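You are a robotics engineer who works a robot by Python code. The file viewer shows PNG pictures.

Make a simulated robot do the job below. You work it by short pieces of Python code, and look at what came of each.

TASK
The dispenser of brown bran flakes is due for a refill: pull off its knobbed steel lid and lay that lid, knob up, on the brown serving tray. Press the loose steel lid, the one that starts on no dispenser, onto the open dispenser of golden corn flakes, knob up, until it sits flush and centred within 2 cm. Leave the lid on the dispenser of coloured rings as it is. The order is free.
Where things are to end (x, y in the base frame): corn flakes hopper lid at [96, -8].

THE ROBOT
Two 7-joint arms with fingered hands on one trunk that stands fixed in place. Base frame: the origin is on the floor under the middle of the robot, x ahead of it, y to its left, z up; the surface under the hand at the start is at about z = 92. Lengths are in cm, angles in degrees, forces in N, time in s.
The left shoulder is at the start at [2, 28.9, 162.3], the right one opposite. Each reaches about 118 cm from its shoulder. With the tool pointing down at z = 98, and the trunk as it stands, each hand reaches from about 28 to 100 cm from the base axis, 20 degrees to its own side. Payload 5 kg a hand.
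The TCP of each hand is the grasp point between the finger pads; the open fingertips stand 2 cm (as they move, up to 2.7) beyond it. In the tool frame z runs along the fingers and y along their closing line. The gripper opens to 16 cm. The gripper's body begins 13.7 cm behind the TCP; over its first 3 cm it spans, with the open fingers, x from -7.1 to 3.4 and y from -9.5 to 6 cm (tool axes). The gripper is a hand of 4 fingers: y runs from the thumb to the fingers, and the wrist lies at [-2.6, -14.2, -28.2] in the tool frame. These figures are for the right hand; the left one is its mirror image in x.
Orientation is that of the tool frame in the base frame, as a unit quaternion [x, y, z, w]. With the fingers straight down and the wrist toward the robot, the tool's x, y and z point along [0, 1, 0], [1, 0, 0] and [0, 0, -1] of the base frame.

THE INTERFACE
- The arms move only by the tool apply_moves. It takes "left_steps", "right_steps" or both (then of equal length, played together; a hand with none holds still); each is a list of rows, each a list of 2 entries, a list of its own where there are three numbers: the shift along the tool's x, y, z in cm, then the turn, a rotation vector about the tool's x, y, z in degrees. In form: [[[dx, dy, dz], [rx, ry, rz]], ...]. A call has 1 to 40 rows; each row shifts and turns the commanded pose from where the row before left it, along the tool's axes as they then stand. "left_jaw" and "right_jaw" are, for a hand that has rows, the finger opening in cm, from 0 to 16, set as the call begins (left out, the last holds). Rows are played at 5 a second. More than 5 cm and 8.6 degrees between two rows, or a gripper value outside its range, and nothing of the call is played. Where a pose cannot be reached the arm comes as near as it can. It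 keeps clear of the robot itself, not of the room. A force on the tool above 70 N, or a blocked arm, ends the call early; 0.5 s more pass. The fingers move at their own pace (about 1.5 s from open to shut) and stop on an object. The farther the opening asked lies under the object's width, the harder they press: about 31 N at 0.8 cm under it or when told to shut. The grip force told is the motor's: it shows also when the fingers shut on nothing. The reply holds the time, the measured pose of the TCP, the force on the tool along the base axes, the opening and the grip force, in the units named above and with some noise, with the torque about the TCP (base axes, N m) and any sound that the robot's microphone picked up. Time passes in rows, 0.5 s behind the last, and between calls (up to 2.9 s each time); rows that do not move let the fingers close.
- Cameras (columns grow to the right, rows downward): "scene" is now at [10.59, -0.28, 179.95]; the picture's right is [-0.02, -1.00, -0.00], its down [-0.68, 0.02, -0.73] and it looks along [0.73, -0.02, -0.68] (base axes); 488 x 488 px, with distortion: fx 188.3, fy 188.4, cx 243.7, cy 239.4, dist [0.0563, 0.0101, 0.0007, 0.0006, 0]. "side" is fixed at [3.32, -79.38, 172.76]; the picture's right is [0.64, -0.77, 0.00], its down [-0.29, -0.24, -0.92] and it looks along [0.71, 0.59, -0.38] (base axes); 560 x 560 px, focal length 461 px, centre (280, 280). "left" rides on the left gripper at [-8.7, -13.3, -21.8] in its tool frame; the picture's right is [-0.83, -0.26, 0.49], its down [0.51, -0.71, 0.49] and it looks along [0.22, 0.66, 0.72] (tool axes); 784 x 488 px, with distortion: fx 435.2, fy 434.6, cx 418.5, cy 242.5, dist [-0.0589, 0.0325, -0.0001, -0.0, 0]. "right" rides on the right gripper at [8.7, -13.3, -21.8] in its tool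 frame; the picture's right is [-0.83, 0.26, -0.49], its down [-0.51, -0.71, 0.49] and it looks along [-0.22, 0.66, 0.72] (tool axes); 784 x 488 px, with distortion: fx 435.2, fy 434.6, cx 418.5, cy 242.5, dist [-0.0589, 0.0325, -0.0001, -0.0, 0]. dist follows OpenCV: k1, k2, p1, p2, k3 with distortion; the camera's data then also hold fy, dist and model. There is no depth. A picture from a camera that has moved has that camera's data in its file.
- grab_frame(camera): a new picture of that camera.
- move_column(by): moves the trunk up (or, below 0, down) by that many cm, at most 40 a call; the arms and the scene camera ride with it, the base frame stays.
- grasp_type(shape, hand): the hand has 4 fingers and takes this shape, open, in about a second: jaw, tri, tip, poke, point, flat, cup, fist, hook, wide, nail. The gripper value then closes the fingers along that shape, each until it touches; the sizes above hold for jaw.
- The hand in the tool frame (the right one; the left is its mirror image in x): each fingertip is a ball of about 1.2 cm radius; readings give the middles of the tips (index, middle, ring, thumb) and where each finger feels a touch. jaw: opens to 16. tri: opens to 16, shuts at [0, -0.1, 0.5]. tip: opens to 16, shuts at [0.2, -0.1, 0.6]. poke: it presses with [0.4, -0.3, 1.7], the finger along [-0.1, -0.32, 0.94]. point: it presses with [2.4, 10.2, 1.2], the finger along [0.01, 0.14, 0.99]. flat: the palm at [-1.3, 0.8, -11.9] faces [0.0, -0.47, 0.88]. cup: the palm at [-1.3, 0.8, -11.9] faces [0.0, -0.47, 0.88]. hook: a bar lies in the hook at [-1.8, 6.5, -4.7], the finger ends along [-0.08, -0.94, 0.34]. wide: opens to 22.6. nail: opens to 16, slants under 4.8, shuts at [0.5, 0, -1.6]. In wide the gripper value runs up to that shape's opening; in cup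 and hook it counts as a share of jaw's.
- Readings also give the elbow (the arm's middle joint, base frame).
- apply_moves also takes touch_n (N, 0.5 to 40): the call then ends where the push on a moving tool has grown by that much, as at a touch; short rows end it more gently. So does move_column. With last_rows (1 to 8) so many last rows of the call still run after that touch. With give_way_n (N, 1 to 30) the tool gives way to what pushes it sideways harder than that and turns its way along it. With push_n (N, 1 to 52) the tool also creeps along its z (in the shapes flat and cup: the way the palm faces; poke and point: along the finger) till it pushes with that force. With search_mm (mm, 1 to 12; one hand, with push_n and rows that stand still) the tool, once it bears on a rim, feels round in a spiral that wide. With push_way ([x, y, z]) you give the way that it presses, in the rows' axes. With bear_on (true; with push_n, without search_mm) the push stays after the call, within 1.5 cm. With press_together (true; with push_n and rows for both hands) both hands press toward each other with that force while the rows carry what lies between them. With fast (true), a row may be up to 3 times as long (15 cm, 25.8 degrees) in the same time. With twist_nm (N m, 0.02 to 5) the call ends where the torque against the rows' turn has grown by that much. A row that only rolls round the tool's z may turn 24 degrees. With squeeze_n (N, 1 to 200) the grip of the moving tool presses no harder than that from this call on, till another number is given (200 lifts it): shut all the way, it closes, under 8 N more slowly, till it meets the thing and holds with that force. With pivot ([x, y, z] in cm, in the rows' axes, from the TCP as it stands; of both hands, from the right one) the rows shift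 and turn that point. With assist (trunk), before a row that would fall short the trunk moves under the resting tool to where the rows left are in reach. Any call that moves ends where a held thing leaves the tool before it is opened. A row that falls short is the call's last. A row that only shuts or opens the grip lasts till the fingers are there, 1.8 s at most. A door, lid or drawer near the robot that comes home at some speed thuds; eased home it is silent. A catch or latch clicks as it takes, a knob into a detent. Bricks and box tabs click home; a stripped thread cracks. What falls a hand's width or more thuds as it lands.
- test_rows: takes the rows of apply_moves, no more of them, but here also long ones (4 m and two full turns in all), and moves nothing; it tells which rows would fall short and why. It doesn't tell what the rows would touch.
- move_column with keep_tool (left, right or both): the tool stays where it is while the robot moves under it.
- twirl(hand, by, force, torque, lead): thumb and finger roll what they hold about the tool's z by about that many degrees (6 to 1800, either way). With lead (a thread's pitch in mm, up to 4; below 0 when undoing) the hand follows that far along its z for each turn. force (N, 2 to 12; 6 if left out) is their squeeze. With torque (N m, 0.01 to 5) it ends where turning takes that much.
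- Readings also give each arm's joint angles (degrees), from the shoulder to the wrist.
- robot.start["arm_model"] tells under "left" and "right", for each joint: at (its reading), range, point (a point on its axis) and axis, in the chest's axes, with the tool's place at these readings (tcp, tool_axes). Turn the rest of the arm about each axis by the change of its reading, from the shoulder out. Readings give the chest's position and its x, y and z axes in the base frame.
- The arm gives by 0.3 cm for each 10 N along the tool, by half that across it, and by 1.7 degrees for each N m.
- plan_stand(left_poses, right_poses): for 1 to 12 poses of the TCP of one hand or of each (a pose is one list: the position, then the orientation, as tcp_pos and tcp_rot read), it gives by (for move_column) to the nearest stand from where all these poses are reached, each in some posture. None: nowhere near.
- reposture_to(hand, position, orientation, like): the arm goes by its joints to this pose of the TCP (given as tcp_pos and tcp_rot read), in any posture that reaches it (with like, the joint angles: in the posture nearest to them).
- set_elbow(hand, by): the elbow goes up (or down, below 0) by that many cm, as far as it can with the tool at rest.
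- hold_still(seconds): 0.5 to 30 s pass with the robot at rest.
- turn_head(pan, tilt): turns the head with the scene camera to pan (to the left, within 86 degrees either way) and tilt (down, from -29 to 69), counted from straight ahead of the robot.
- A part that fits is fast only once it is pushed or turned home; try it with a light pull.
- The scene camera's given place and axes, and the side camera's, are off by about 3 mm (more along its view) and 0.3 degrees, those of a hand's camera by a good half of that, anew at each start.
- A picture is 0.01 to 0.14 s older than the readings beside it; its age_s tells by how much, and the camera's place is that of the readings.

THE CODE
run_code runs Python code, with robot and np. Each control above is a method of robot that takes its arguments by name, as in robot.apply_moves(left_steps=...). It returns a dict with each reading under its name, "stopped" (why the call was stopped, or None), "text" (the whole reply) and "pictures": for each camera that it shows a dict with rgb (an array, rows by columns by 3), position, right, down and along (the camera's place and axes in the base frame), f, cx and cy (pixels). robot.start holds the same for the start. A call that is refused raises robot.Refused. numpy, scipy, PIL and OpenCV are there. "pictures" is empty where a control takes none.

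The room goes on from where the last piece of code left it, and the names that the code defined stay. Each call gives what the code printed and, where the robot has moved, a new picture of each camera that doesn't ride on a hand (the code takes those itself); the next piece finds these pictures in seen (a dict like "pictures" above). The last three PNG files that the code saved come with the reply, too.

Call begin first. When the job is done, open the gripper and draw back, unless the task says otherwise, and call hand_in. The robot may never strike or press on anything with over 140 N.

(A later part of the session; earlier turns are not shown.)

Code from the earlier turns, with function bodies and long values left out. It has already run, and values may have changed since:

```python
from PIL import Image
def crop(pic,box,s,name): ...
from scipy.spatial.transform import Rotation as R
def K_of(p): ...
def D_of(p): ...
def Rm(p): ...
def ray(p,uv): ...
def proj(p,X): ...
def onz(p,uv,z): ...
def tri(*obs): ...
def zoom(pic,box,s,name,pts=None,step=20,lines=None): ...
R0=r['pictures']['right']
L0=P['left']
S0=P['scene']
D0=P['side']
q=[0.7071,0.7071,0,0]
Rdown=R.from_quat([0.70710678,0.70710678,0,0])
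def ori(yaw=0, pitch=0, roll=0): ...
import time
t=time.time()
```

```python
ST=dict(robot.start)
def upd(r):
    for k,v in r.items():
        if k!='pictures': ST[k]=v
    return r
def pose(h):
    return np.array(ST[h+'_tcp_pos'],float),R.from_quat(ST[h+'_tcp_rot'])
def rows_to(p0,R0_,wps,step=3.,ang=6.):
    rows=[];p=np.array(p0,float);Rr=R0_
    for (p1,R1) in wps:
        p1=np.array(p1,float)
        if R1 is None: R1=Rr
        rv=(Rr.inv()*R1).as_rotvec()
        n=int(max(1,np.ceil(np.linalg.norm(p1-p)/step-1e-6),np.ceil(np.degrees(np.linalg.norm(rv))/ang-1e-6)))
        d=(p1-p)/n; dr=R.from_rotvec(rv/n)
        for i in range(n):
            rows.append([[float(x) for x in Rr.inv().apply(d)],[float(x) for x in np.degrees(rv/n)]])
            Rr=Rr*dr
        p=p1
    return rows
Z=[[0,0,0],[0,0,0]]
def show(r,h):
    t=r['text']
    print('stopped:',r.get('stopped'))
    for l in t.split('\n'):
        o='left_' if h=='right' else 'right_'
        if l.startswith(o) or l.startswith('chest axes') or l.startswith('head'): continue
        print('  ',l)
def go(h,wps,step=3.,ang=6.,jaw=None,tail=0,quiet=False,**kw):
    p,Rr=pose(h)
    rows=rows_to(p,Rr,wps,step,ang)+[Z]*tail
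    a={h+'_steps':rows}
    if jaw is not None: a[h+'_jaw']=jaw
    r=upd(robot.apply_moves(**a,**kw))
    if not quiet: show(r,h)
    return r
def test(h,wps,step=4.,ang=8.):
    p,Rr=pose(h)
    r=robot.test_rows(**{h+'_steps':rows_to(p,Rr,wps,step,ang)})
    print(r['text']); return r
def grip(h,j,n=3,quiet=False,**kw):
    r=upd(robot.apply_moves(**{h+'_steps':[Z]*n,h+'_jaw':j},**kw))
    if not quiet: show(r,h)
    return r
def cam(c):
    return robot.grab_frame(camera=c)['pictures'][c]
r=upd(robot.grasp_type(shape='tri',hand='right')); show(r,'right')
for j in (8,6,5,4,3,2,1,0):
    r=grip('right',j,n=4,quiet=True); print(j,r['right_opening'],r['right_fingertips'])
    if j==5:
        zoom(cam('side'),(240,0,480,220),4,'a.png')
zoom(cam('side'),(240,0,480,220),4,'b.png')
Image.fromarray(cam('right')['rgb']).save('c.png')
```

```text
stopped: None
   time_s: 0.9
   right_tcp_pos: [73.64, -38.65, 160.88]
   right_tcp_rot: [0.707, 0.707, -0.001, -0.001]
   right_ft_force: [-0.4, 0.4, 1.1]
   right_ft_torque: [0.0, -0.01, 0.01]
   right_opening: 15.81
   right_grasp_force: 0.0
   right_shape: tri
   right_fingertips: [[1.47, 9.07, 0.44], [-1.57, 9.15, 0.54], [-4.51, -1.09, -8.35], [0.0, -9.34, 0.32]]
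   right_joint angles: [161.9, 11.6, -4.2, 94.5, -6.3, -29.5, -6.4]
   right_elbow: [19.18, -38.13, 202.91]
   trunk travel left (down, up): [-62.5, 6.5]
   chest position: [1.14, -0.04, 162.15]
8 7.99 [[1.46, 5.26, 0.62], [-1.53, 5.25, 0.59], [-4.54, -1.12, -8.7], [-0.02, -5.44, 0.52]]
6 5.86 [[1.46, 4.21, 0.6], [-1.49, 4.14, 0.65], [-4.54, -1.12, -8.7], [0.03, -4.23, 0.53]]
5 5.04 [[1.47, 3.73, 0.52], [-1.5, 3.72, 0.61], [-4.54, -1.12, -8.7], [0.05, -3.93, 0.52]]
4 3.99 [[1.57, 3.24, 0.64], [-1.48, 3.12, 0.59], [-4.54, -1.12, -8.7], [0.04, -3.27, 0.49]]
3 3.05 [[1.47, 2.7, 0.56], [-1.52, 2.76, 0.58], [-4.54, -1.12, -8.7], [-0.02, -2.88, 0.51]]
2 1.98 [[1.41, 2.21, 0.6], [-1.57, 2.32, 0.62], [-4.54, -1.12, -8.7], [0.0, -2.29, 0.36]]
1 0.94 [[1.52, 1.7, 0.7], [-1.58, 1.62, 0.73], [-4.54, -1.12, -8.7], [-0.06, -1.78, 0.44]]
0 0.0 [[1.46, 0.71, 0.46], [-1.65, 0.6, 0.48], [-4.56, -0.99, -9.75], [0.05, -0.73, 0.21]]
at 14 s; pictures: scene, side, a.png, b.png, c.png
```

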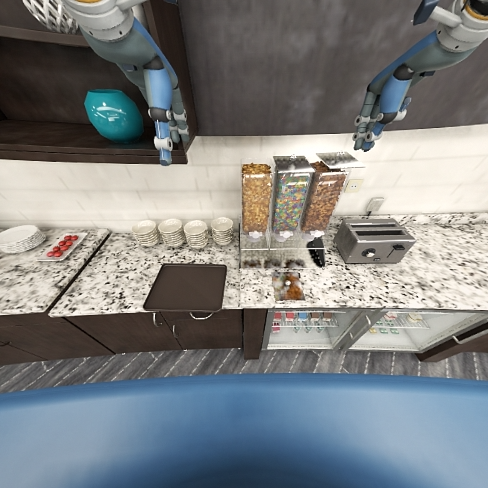

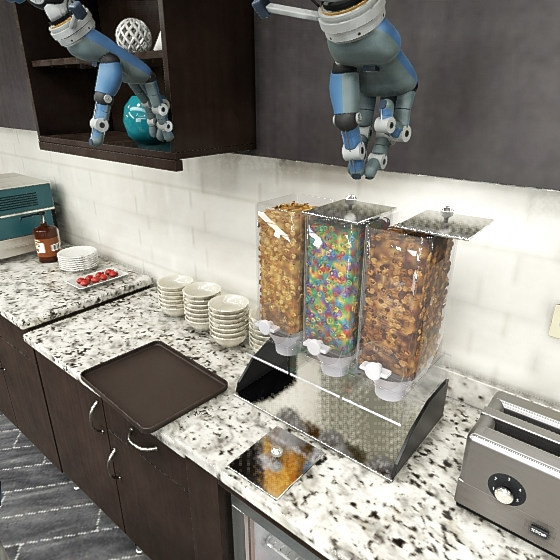

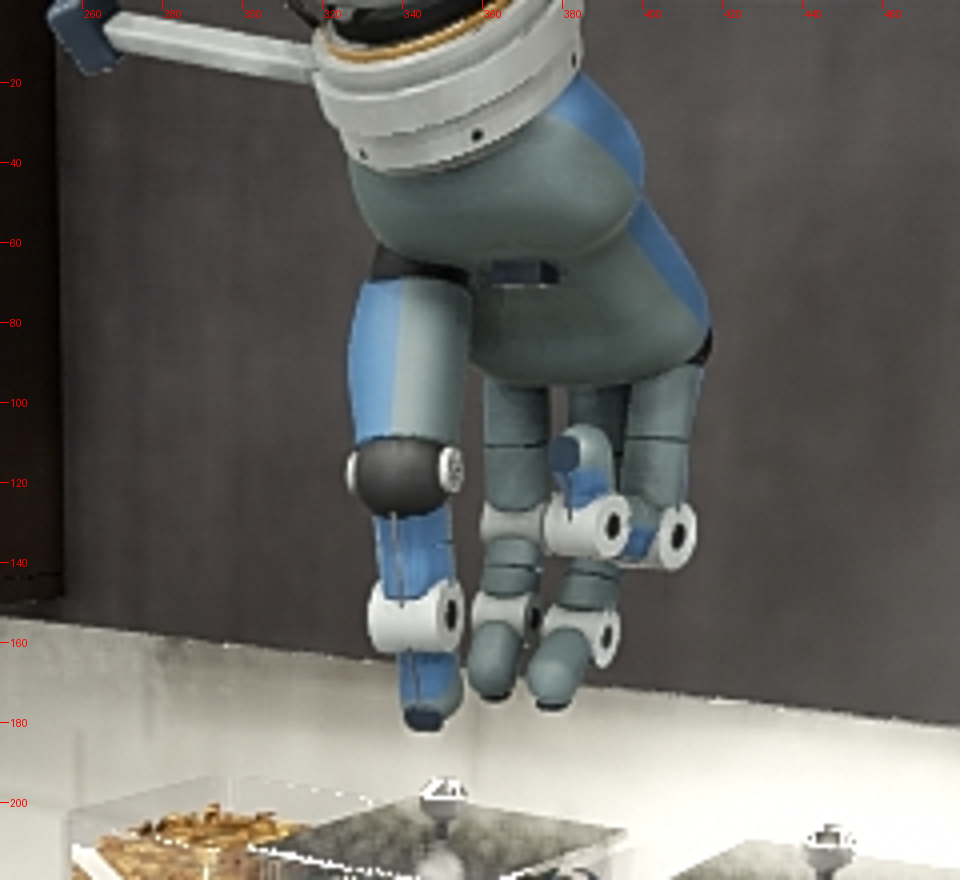

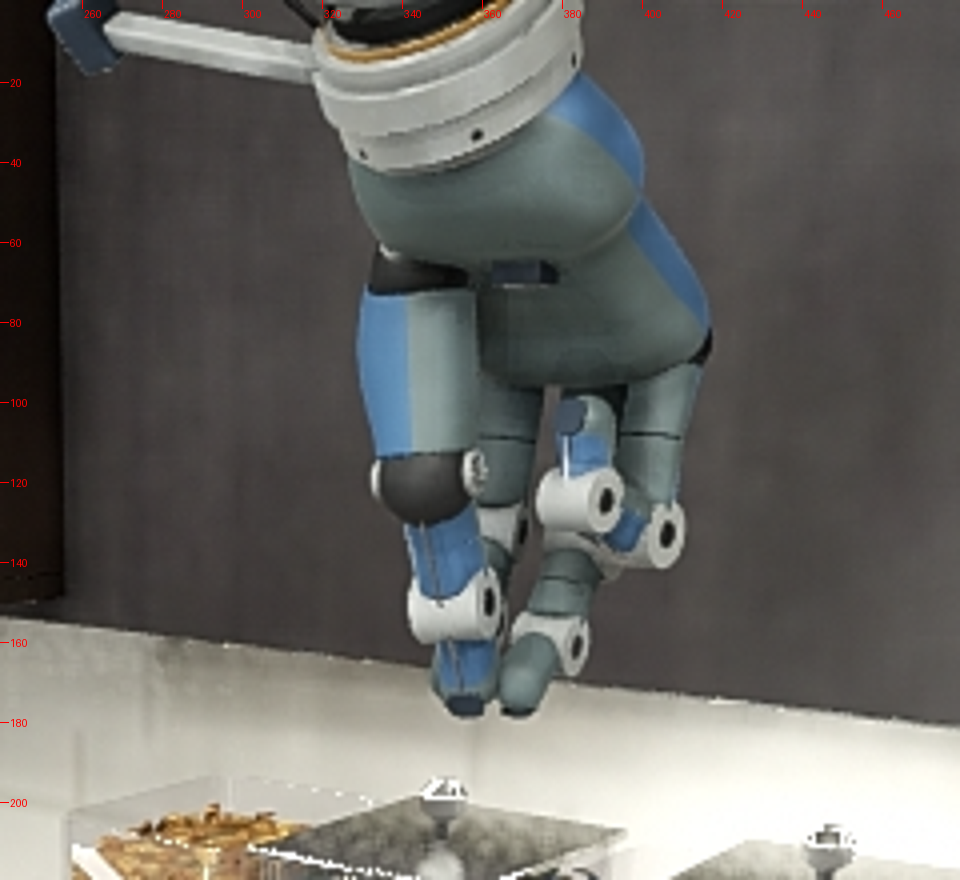

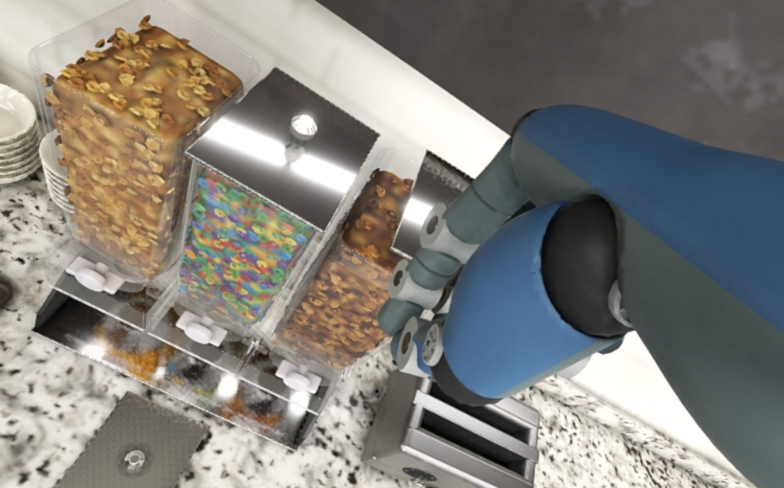

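```python
r=go('right',[([78,-58,160],ori(0,12))],jaw=5)
R1=cam('right'); Image.fromarray(R1['rgb']).save('a.png')
zoom(R1,(120,40,420,300),4,'b.png')
```

```text
stopped: None
   time_s: 16.5
   right_tcp_pos: [77.97, -58.01, 159.95]
   right_tcp_rot: [0.705, 0.702, 0.076, 0.073]
   right_ft_force: [-0.7, 0.3, 0.4]
   right_ft_torque: [-0.04, -0.01, -0.01]
   right_opening: 4.72
   right_grasp_force: 0.1
   right_shape: tri
   right_fingertips: [[1.48, 3.69, 0.62], [-1.5, 3.71, 0.63], [-4.52, -1.07, -8.61], [-0.02, -3.74, 0.49]]
   right_joint angles: [160.5, 32.3, -7.0, 86.9, -12.2, -21.2, -21.0]
   right_elbow: [17.94, -53.4, 196.86]
   right joints allow a turn about the tool's z of: [140.0, -80.0]
   trunk travel left (down, up): [-62.5, 6.5]
   chest position: [1.2, -0.23, 162.17]
at 16 s; pictures: scene, side, a.png, b.png
```

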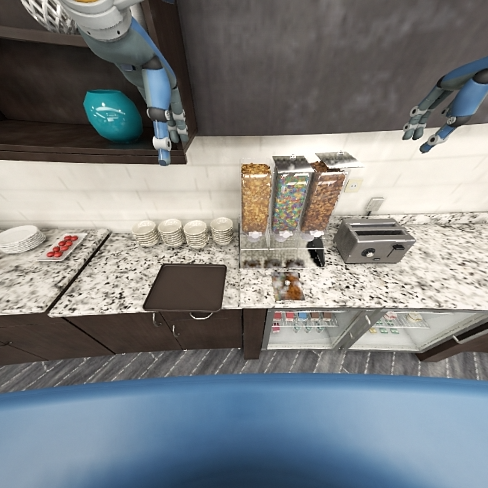

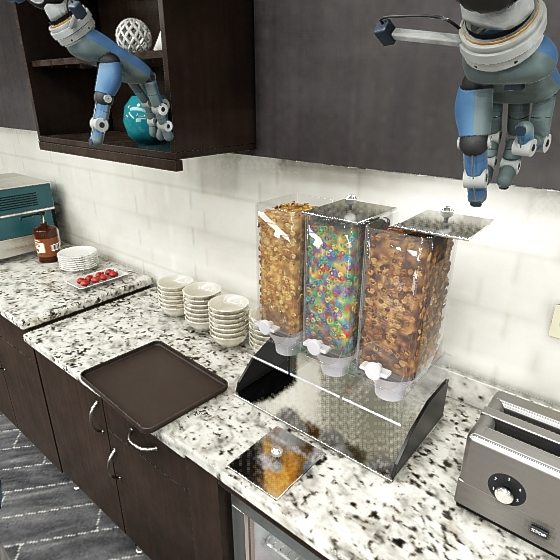

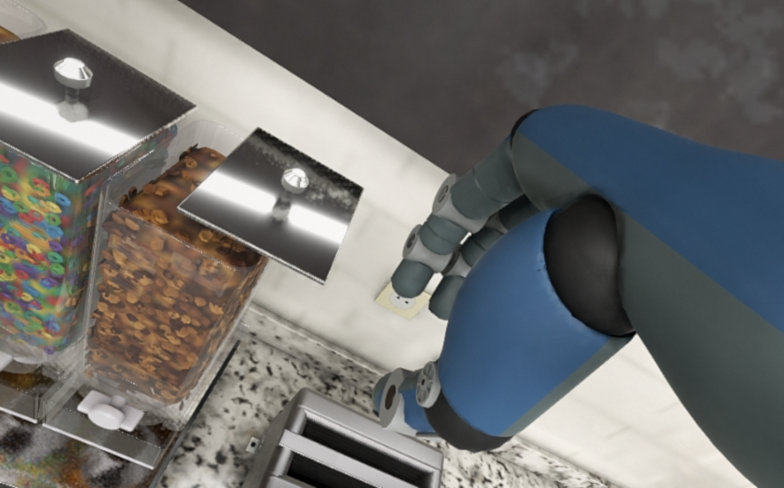

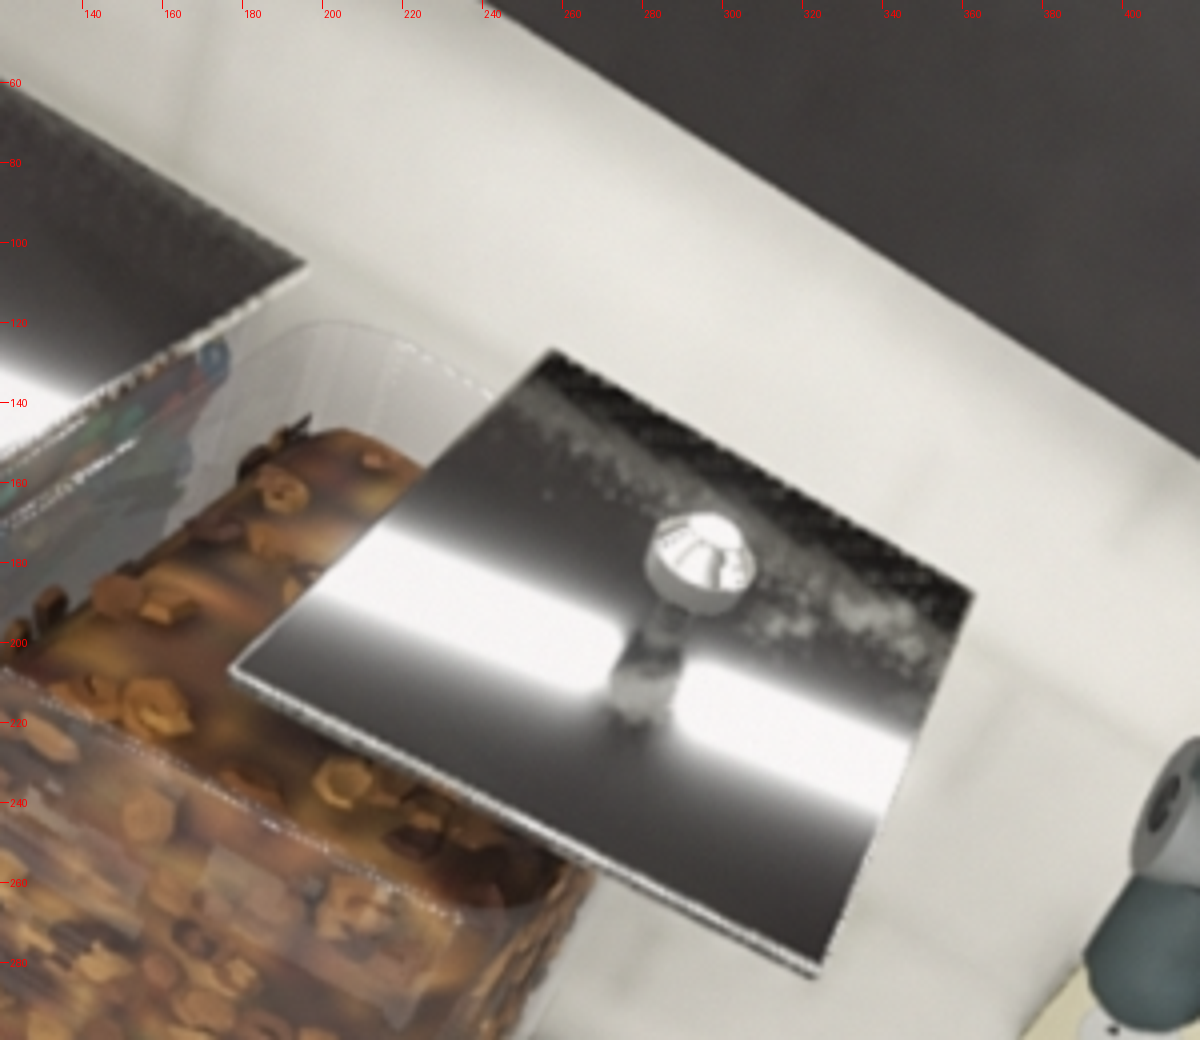

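```python
print('FL',tri((R1,(176.5,206.5)),(R0,(390,248))))
print('BL',tri((R1,(257.5,126)),(R0,(426,149.5)),(D0,(426,209.5))))
print('BR',tri((R1,(363,187.5)),(D0,(493,219))))
print('FR',tri((R1,(324.5,281.5)),(D0,(467.5,239.5))))
print('knob',tri((R1,(294.5,179)),(D0,(447,211))))
print('rings knob',tri((R1,(73,72)),(R0,(302,126)),(D0,(350.3,199))))
print('rings BR',tri((R1,(196,105)),(R0,(377.5,134))))
print('rings FR',tri((R1,(78.5,181)),(R0,(322,232))))
for uv in [(176.5,206.5),(257.5,126),(363,187.5),(324.5,281.5)]: print(onz(R1,uv,146.8))
print(onz(R1,(294.5,179),149.2), np.linalg.norm(onz(R1,(294.5,179),149.2)-R1['position'])*28.5/435/1.05)
r=go('right',[([72,-26,160],ori(0,5))])
R2=cam('right'); Image.fromarray(R2['rgb']).save('a.png')
zoom(R2,(100,20,400,260),4,'b.png')
zoom(L0,(500,0,784,200),4,'c.png')
```

```text
FL (array([ 89.52, -37.78, 147.22]), [0.02, 0.02])
BL (array([108.01, -37.  , 146.73]), [0.18, 0.15, 0.21])
BR (array([108.91, -51.9 , 146.62]), [0.04, 0.04])
FR (array([ 90.98, -52.71, 146.4 ]), [0.06, 0.06])
knob (array([ 99.85, -44.76, 148.95]), [0.06, 0.06])
rings knob (array([ 96.19, -23.1 , 149.19]), [0.14, 0.09, 0.09])
rings BR (array([104.93, -30.54, 146.98]), [0.06, 0.06])
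rings FR (array([ 87.04, -30.75, 146.92]), [0.02, 0.02])
[ 89.94024146 -37.62683396 146.8       ]
[108.20084187 -36.89743135 146.8       ]
[108.70064809 -51.92489983 146.8       ]
[ 90.64725773 -52.7233142  146.8       ]
[ 99.46986663 -44.75439494 149.2       ] 3.0641494306710473
stopped: None
   time_s: 19.9
   right_tcp_pos: [71.93, -26.03, 159.77]
   right_tcp_rot: [0.704, 0.709, 0.03, 0.035]
   right_ft_force: [0.7, 0.3, 0.0]
   right_ft_torque: [-0.06, 0.03, -0.01]
   right_opening: 4.72
   right_grasp_force: 0.1
   right_shape: tri
   right_fingertips: [[1.48, 3.69, 0.62], [-1.5, 3.71, 0.63], [-4.52, -1.07, -8.61], [-0.02, -3.74, 0.49]]
   right_joint angles: [165.6, -0.1, 0.2, 105.8, -0.6, -17.2, 0.4]
   right_elbow: [16.47, -28.74, 204.69]
   right joints allow a turn about the tool's z of: [30.0, -140.0]
   trunk travel left (down, up): [-62.5, 6.5]
   chest position: [1.11, 0.18, 162.23]
at 20 s; pictures: scene, side, a.png, b.png, c.png
```

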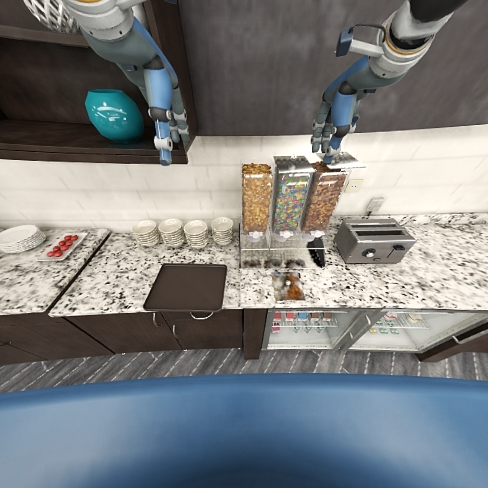

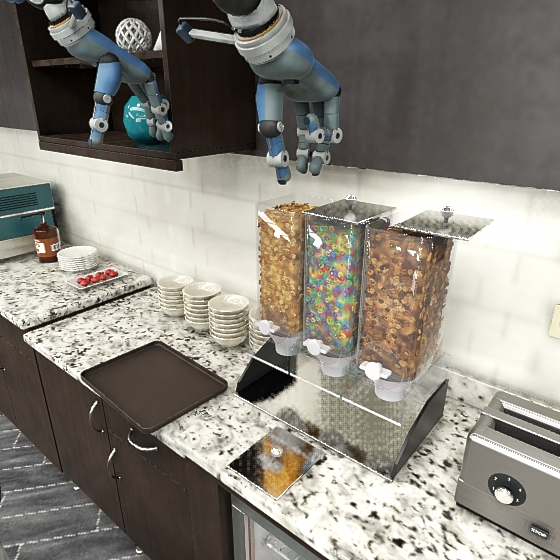

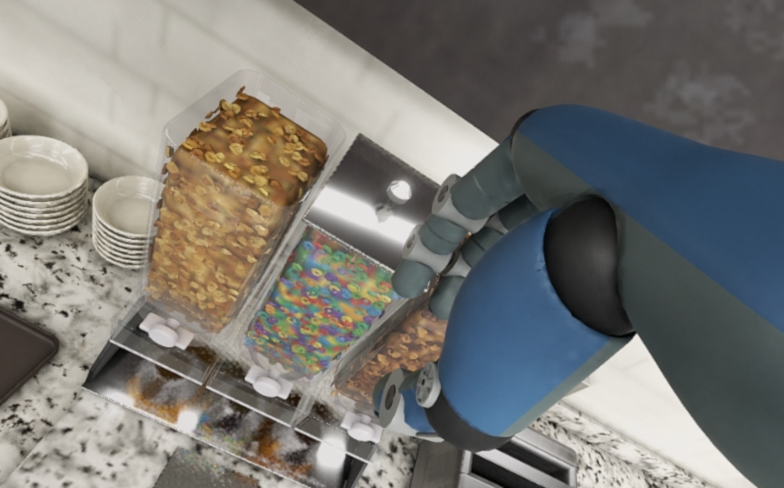

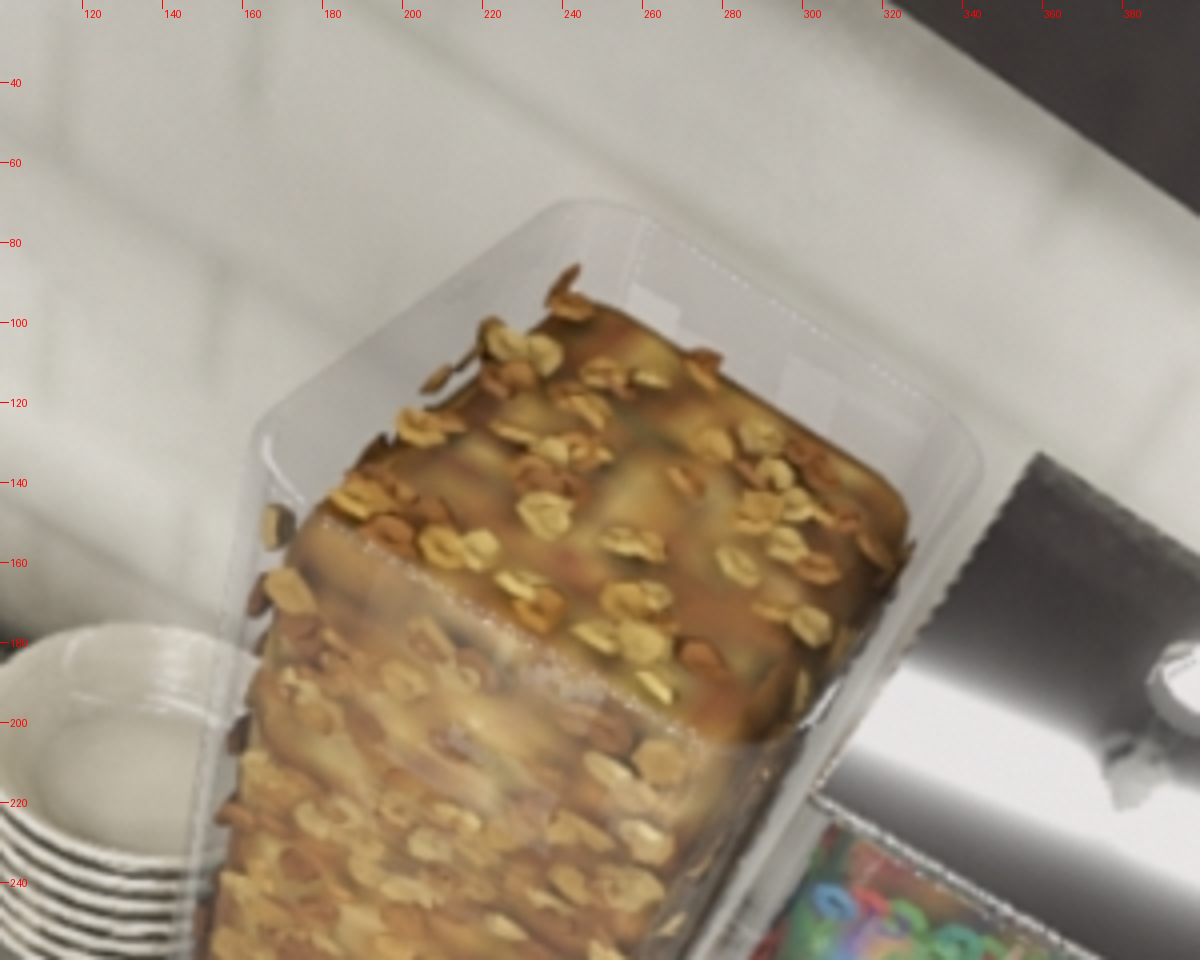

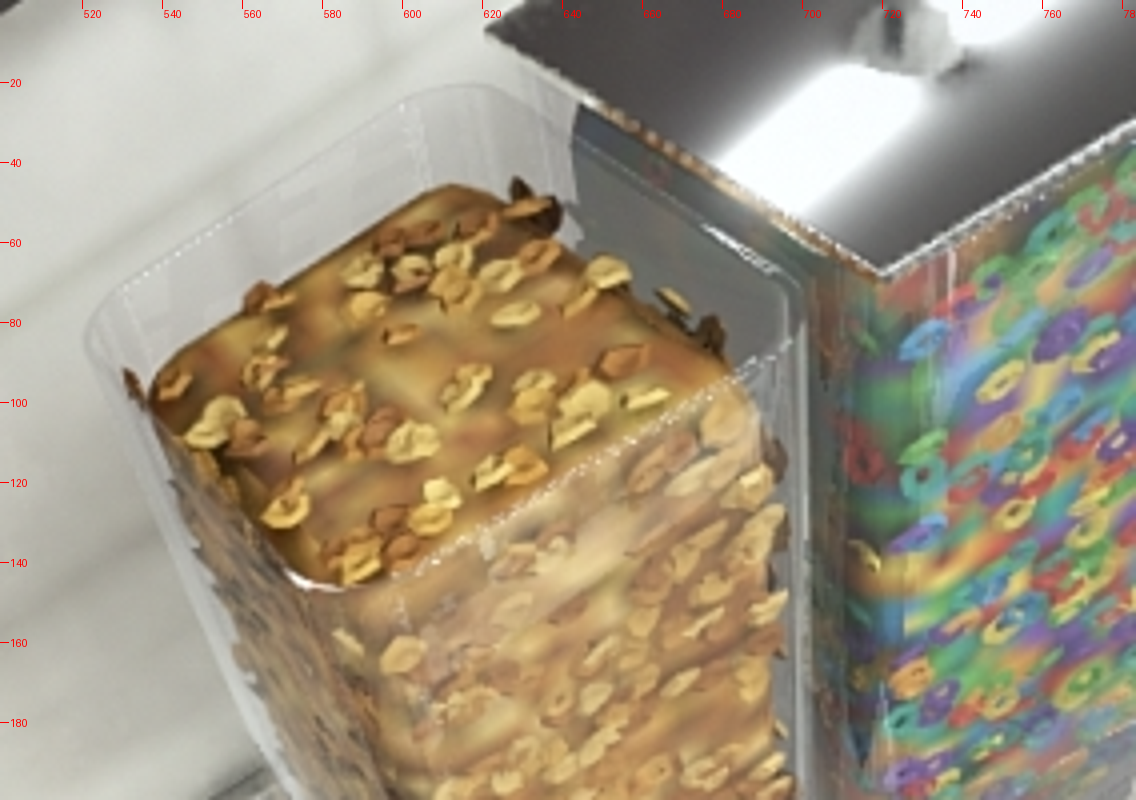

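```python
def rect(c,lx,ly,yaw=0):
    a=np.radians(yaw);M=np.array([[np.cos(a),-np.sin(a),0],[np.sin(a),np.cos(a),0],[0,0,1]])
    return [np.array(c)+M@np.array([sx*lx/2,sy*ly/2,0]) for sx,sy in [(-1,1),(-1,-1),(1,-1),(1,1),(-1,1)]]
print('ringsFL',tri((L0,(720,68.5)),(R0,(182.5,151.5)),(R2,(302,218))))
print('ringsBL',tri((L0,(620.5,7)),(R0,(273.5,66.5)),(R2,(359.5,132))))
for nm,p,uvs in [('L0',L0,[(545,61),(590,32),(640,115),(612,133),(685,60),(555,127)]),('R2',R2,[(200,97),(225,79),(280,85),(325,117),(195,158),(255,193),(305,195)]),('R0',R0,[(60,33),(110,12),(190,20),(230,43),(70,89),(140,131)])]:
    print(nm,[onz(p,uv,146.3)[:2].round(1).tolist() for uv in uvs])
Ls=[rect([96.1,-7.7,146.3],17,14),rect([96.1,-23.15,146.75],18,15)]
zoom(L0,(500,0,784,200),4,'a.png',lines=Ls)
zoom(R2,(140,40,440,260),4,'b.png',lines=Ls)
zoom(D0,(245,180,405,240),8,'c.png',lines=Ls)
```

```text
ringsFL (array([ 86.55, -15.89, 147.45]), [0.13, 0.06, 0.12])
ringsBL (array([104.37, -15.87, 147.49]), [0.15, 0.1, 0.05])
L0 [[105.4, -4.9], [105.3, -11.7], [87.9, -7.8], [87.8, -4.3], [91.5, -15.5], [93.3, -0.2]]
R2 [[95.1, 0.3], [100.1, 0.3], [105.1, -4.4], [104.6, -11.2], [87.1, -4.2], [87.1, -10.6], [90.5, -14.7]]
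R0 [[92.3, 0.3], [98.5, 0.0], [104.5, -5.1], [105.0, -10.0], [87.1, -4.7], [86.9, -11.5]]
at 20 s; pictures: a.png, b.png, c.png
```

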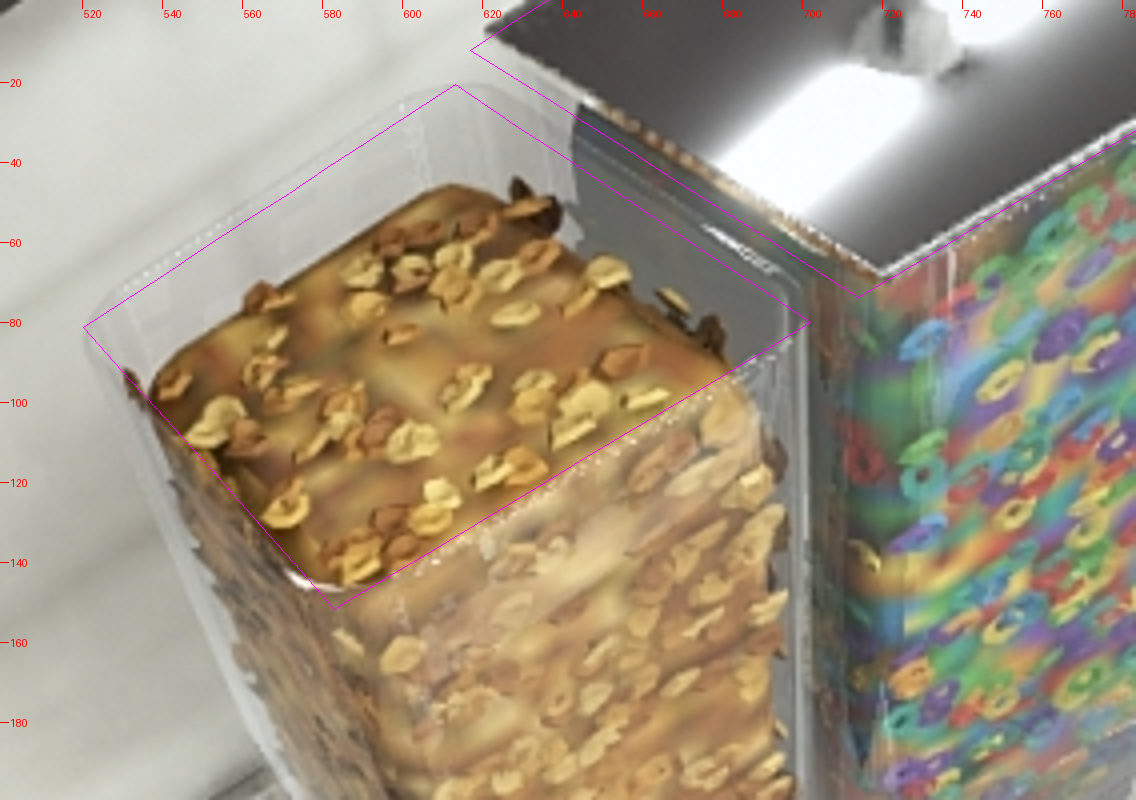

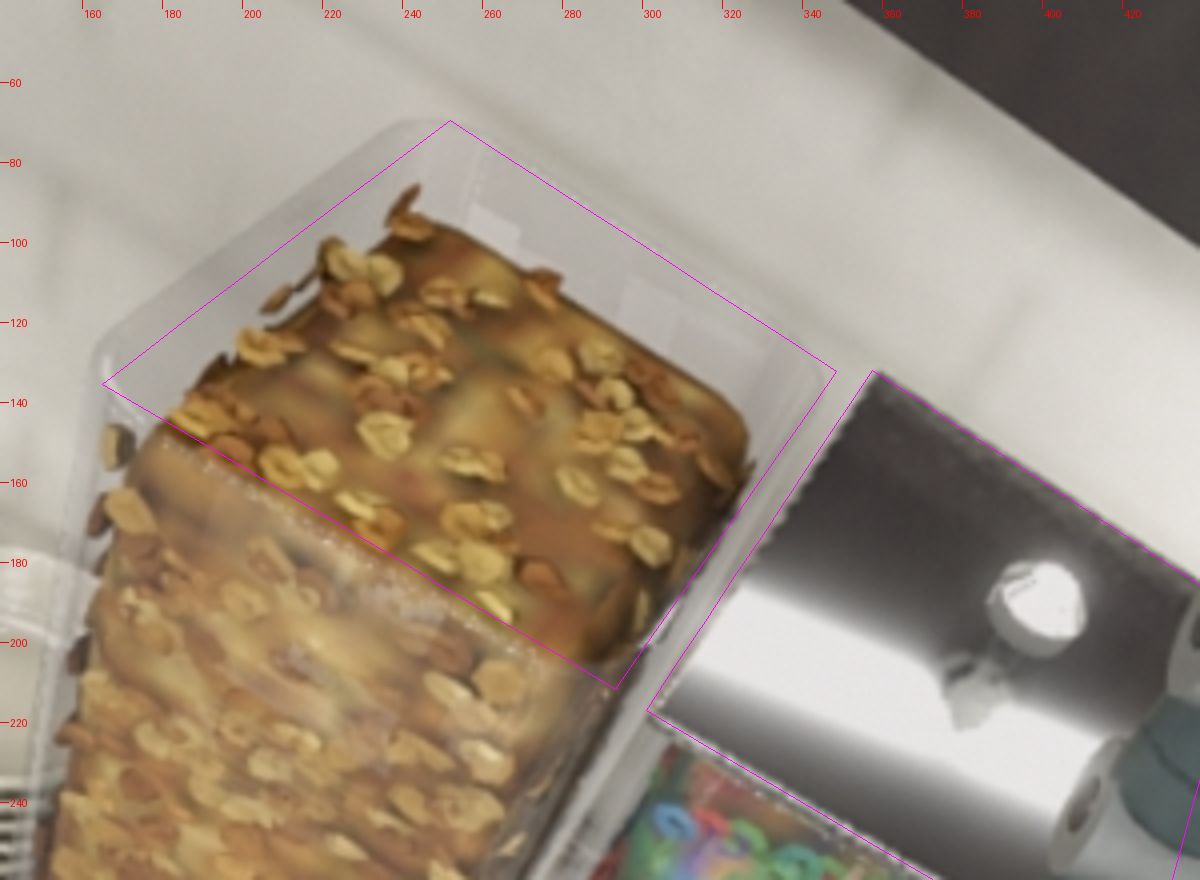

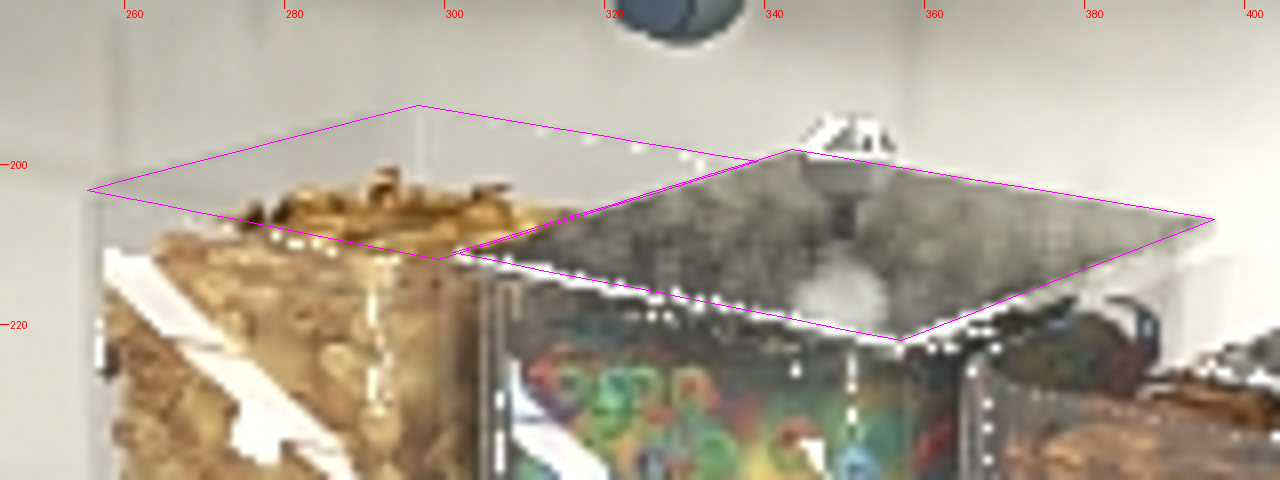

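```python
wps=[([62,-30,150],ori(0,5)),([60,-32,115],ori(0,5))]
test('right',wps+[([67.6,-24.5,102],ori(0,10)),([67.6,-24.5,94],ori(0,10))])
r=go('right',wps,step=4)
R3=cam('right'); Image.fromarray(R3['rgb']).save('a.png')
```

```text
every row is in reach
right fingertips at the last pose, as now bent (base frame): [[71.3, -22.7, 94.2], [71.3, -25.7, 94.2], [65.0, -28.7, 102.4], [63.9, -24.2, 93.0]]
stopped: None
   time_s: 23.9
   right_tcp_pos: [59.97, -31.69, 115.09]
   right_tcp_rot: [0.709, 0.704, 0.03, 0.03]
   right_ft_force: [0.5, 0.2, 0.8]
   right_ft_torque: [-0.03, 0.02, 0.01]
   right_opening: 4.73
   right_grasp_force: 0.1
   right_shape: tri
   right_fingertips: [[1.48, 3.69, 0.62], [-1.5, 3.71, 0.63], [-4.52, -1.07, -8.61], [-0.02, -3.74, 0.49]]
   right_joint angles: [123.2, 8.9, -2.6, 125.8, -5.4, 44.9, -4.3]
   right_elbow: [40.55, -36.08, 183.38]
   right joints allow a turn about the tool's z of: [340.0, -50.0]
   trunk travel left (down, up): [-62.5, 6.5]
   chest position: [1.09, -0.03, 162.18]
at 24 s; pictures: scene, side, a.png
```

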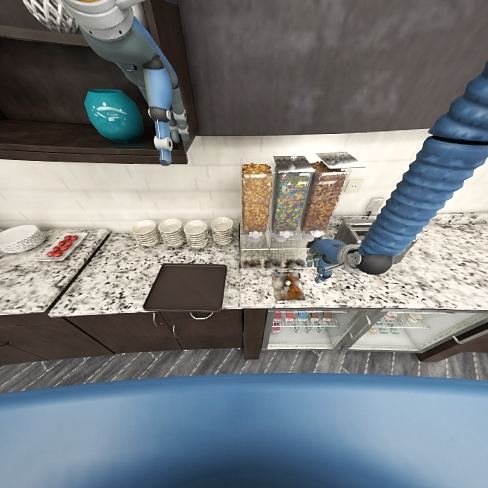

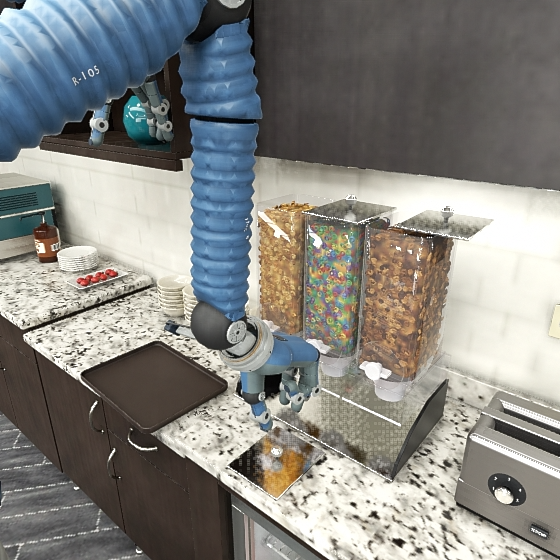

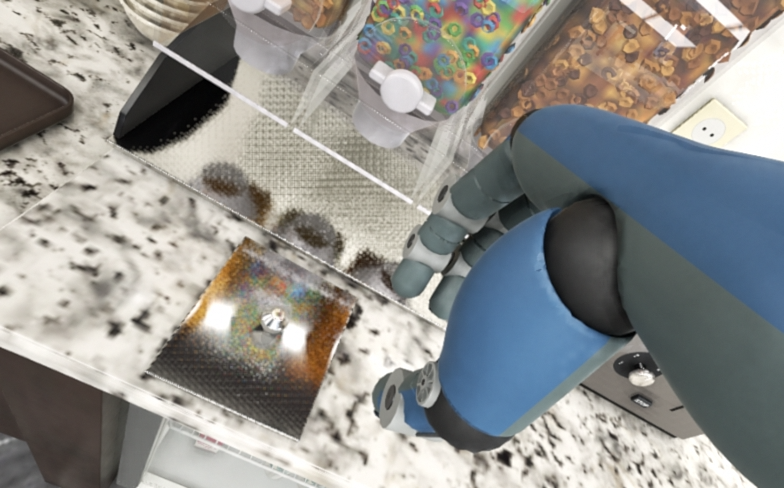

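```python
zoom(R3,(130,220,380,450),5,'a.png',step=10)
print(tri((R3,(274,319)),(D0,(276.3,450.7)),(R0,(132,461))))
```

```text
(array([ 67.86, -24.16,  94.49]), [0.11, 0.07, 0.08])
at 24 s; pictures: a.png
```

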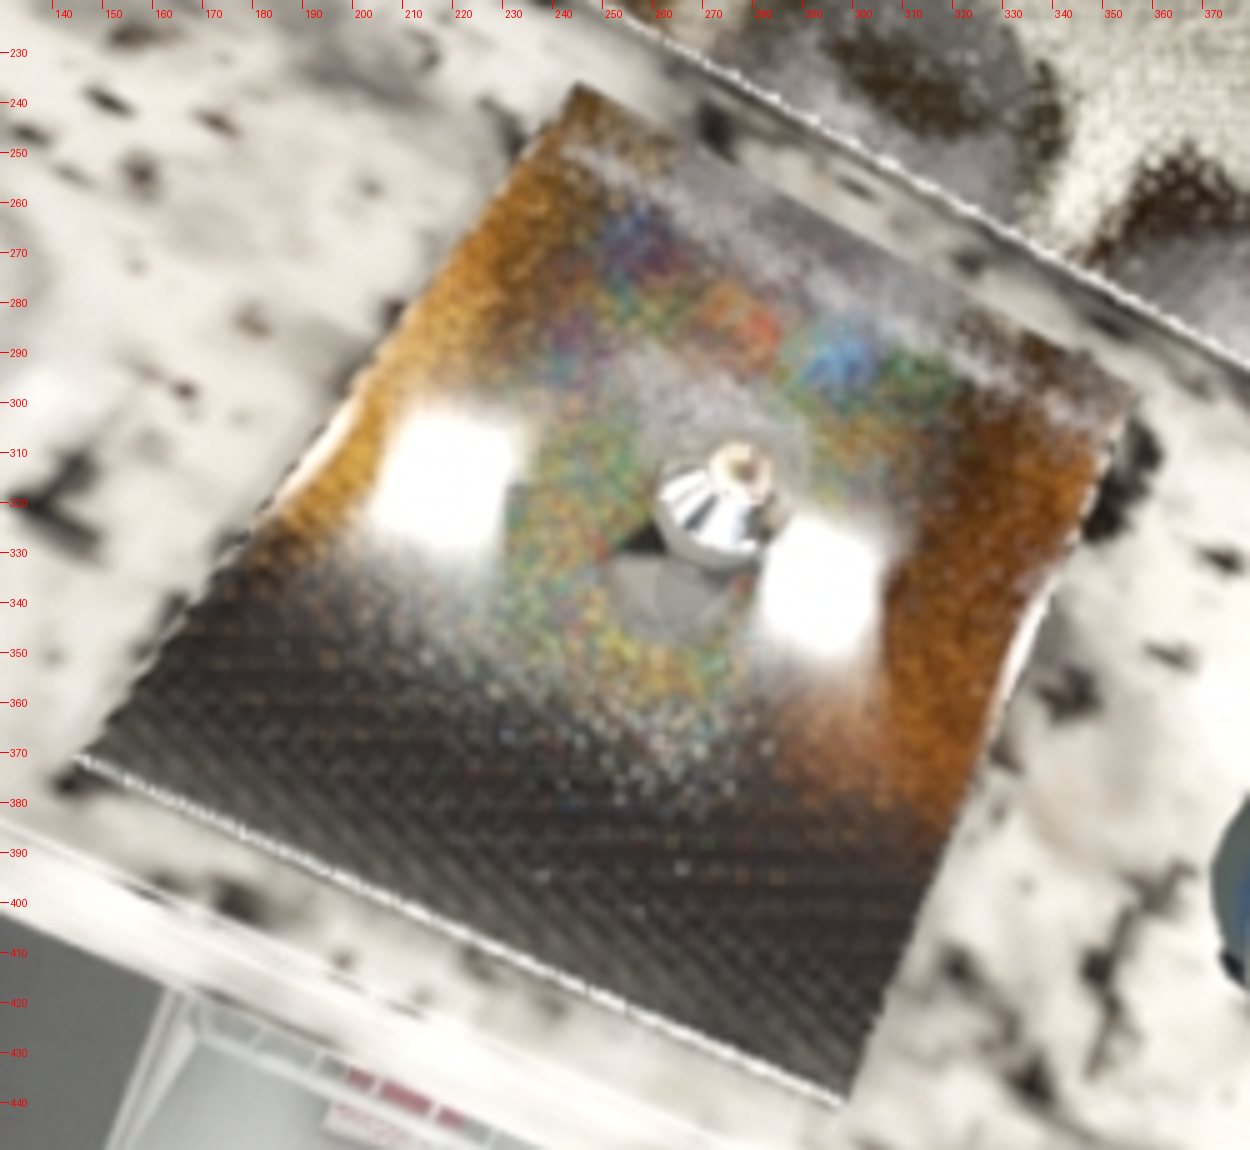

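```python
a=[tri((R3,(144.5,370.5)),(D0,(226.5,465))),tri((R3,(299,440)),(D0,(276,498))),tri((R3,(356.5,298)),(D0,(325,452.5)),(R0,(209,427.5))),tri((R3,(245,235.7)),(D0,(276.5,425)),(R0,(126,391)))]
for x in a: print(x)
print(np.mean([x[0] for x in a],0))
print([onz(R3,uv,92.3).round(2) for uv in [(144.5,370.5),(299,440),(356.5,298),(245,235.7)]])
print('knob eq',onz(R3,(274,320),94.6),'top',onz(R3,(277.5,314),95.7))
r=go('right',[([67.7,-24.2,101],ori(0,10))],jaw=5.5,tail=1)
R4=cam('right'); zoom(R4,(200,180,520,480),4,'a.png',pts=[[67.7,-24.2,94.6]])
zoom(cam('side'),(200,380,340,510),8,'b.png',step=10)
```

```text
(array([ 59.01, -16.51,  91.89]), [0.03, 0.03])
(array([ 58.94, -31.75,  92.39]), [0.05, 0.05])
(array([ 77.08, -31.86,  91.94]), [0.15, 0.08, 0.18])
(array([ 76.92, -16.61,  92.19]), [0.14, 0.09, 0.06])
[ 67.9875 -24.1825  92.1025]
[array([ 58.9 , -16.58,  92.3 ]), array([ 59.01, -31.79,  92.3 ]), array([ 76.9 , -31.66,  92.3 ]), array([ 76.99, -16.55,  92.3 ])]
knob eq [ 67.80597983 -24.16676988  94.6       ] top [ 67.96291346 -24.14238366  95.7       ]
stopped: None
   time_s: 26.6
   right_tcp_pos: [67.6, -24.38, 101.18]
   right_tcp_rot: [0.704, 0.705, 0.065, 0.06]
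   right_ft_force: [0.0, 0.1, -0.1]
   right_ft_torque: [0.0, 0.0, 0.01]
   right_opening: 5.3
   right_grasp_force: 0.0
   right_shape: tri
   right_fingertips: [[1.46, 4.02, 0.57], [-1.45, 3.92, 0.58], [-4.52, -1.07, -8.61], [0.02, -4.06, 0.49]]
   right_joint angles: [101.9, 1.5, 3.4, 105.0, 2.0, 50.6, -4.2]
   right_elbow: [46.58, -29.96, 168.09]
   right joints allow a turn about the tool's z of: [330.0, -210.0]
   trunk travel left (down, up): [-62.5, 6.5]
   chest position: [1.21, 0.04, 162.26]
at 27 s; pictures: scene, side, a.png, b.png
```

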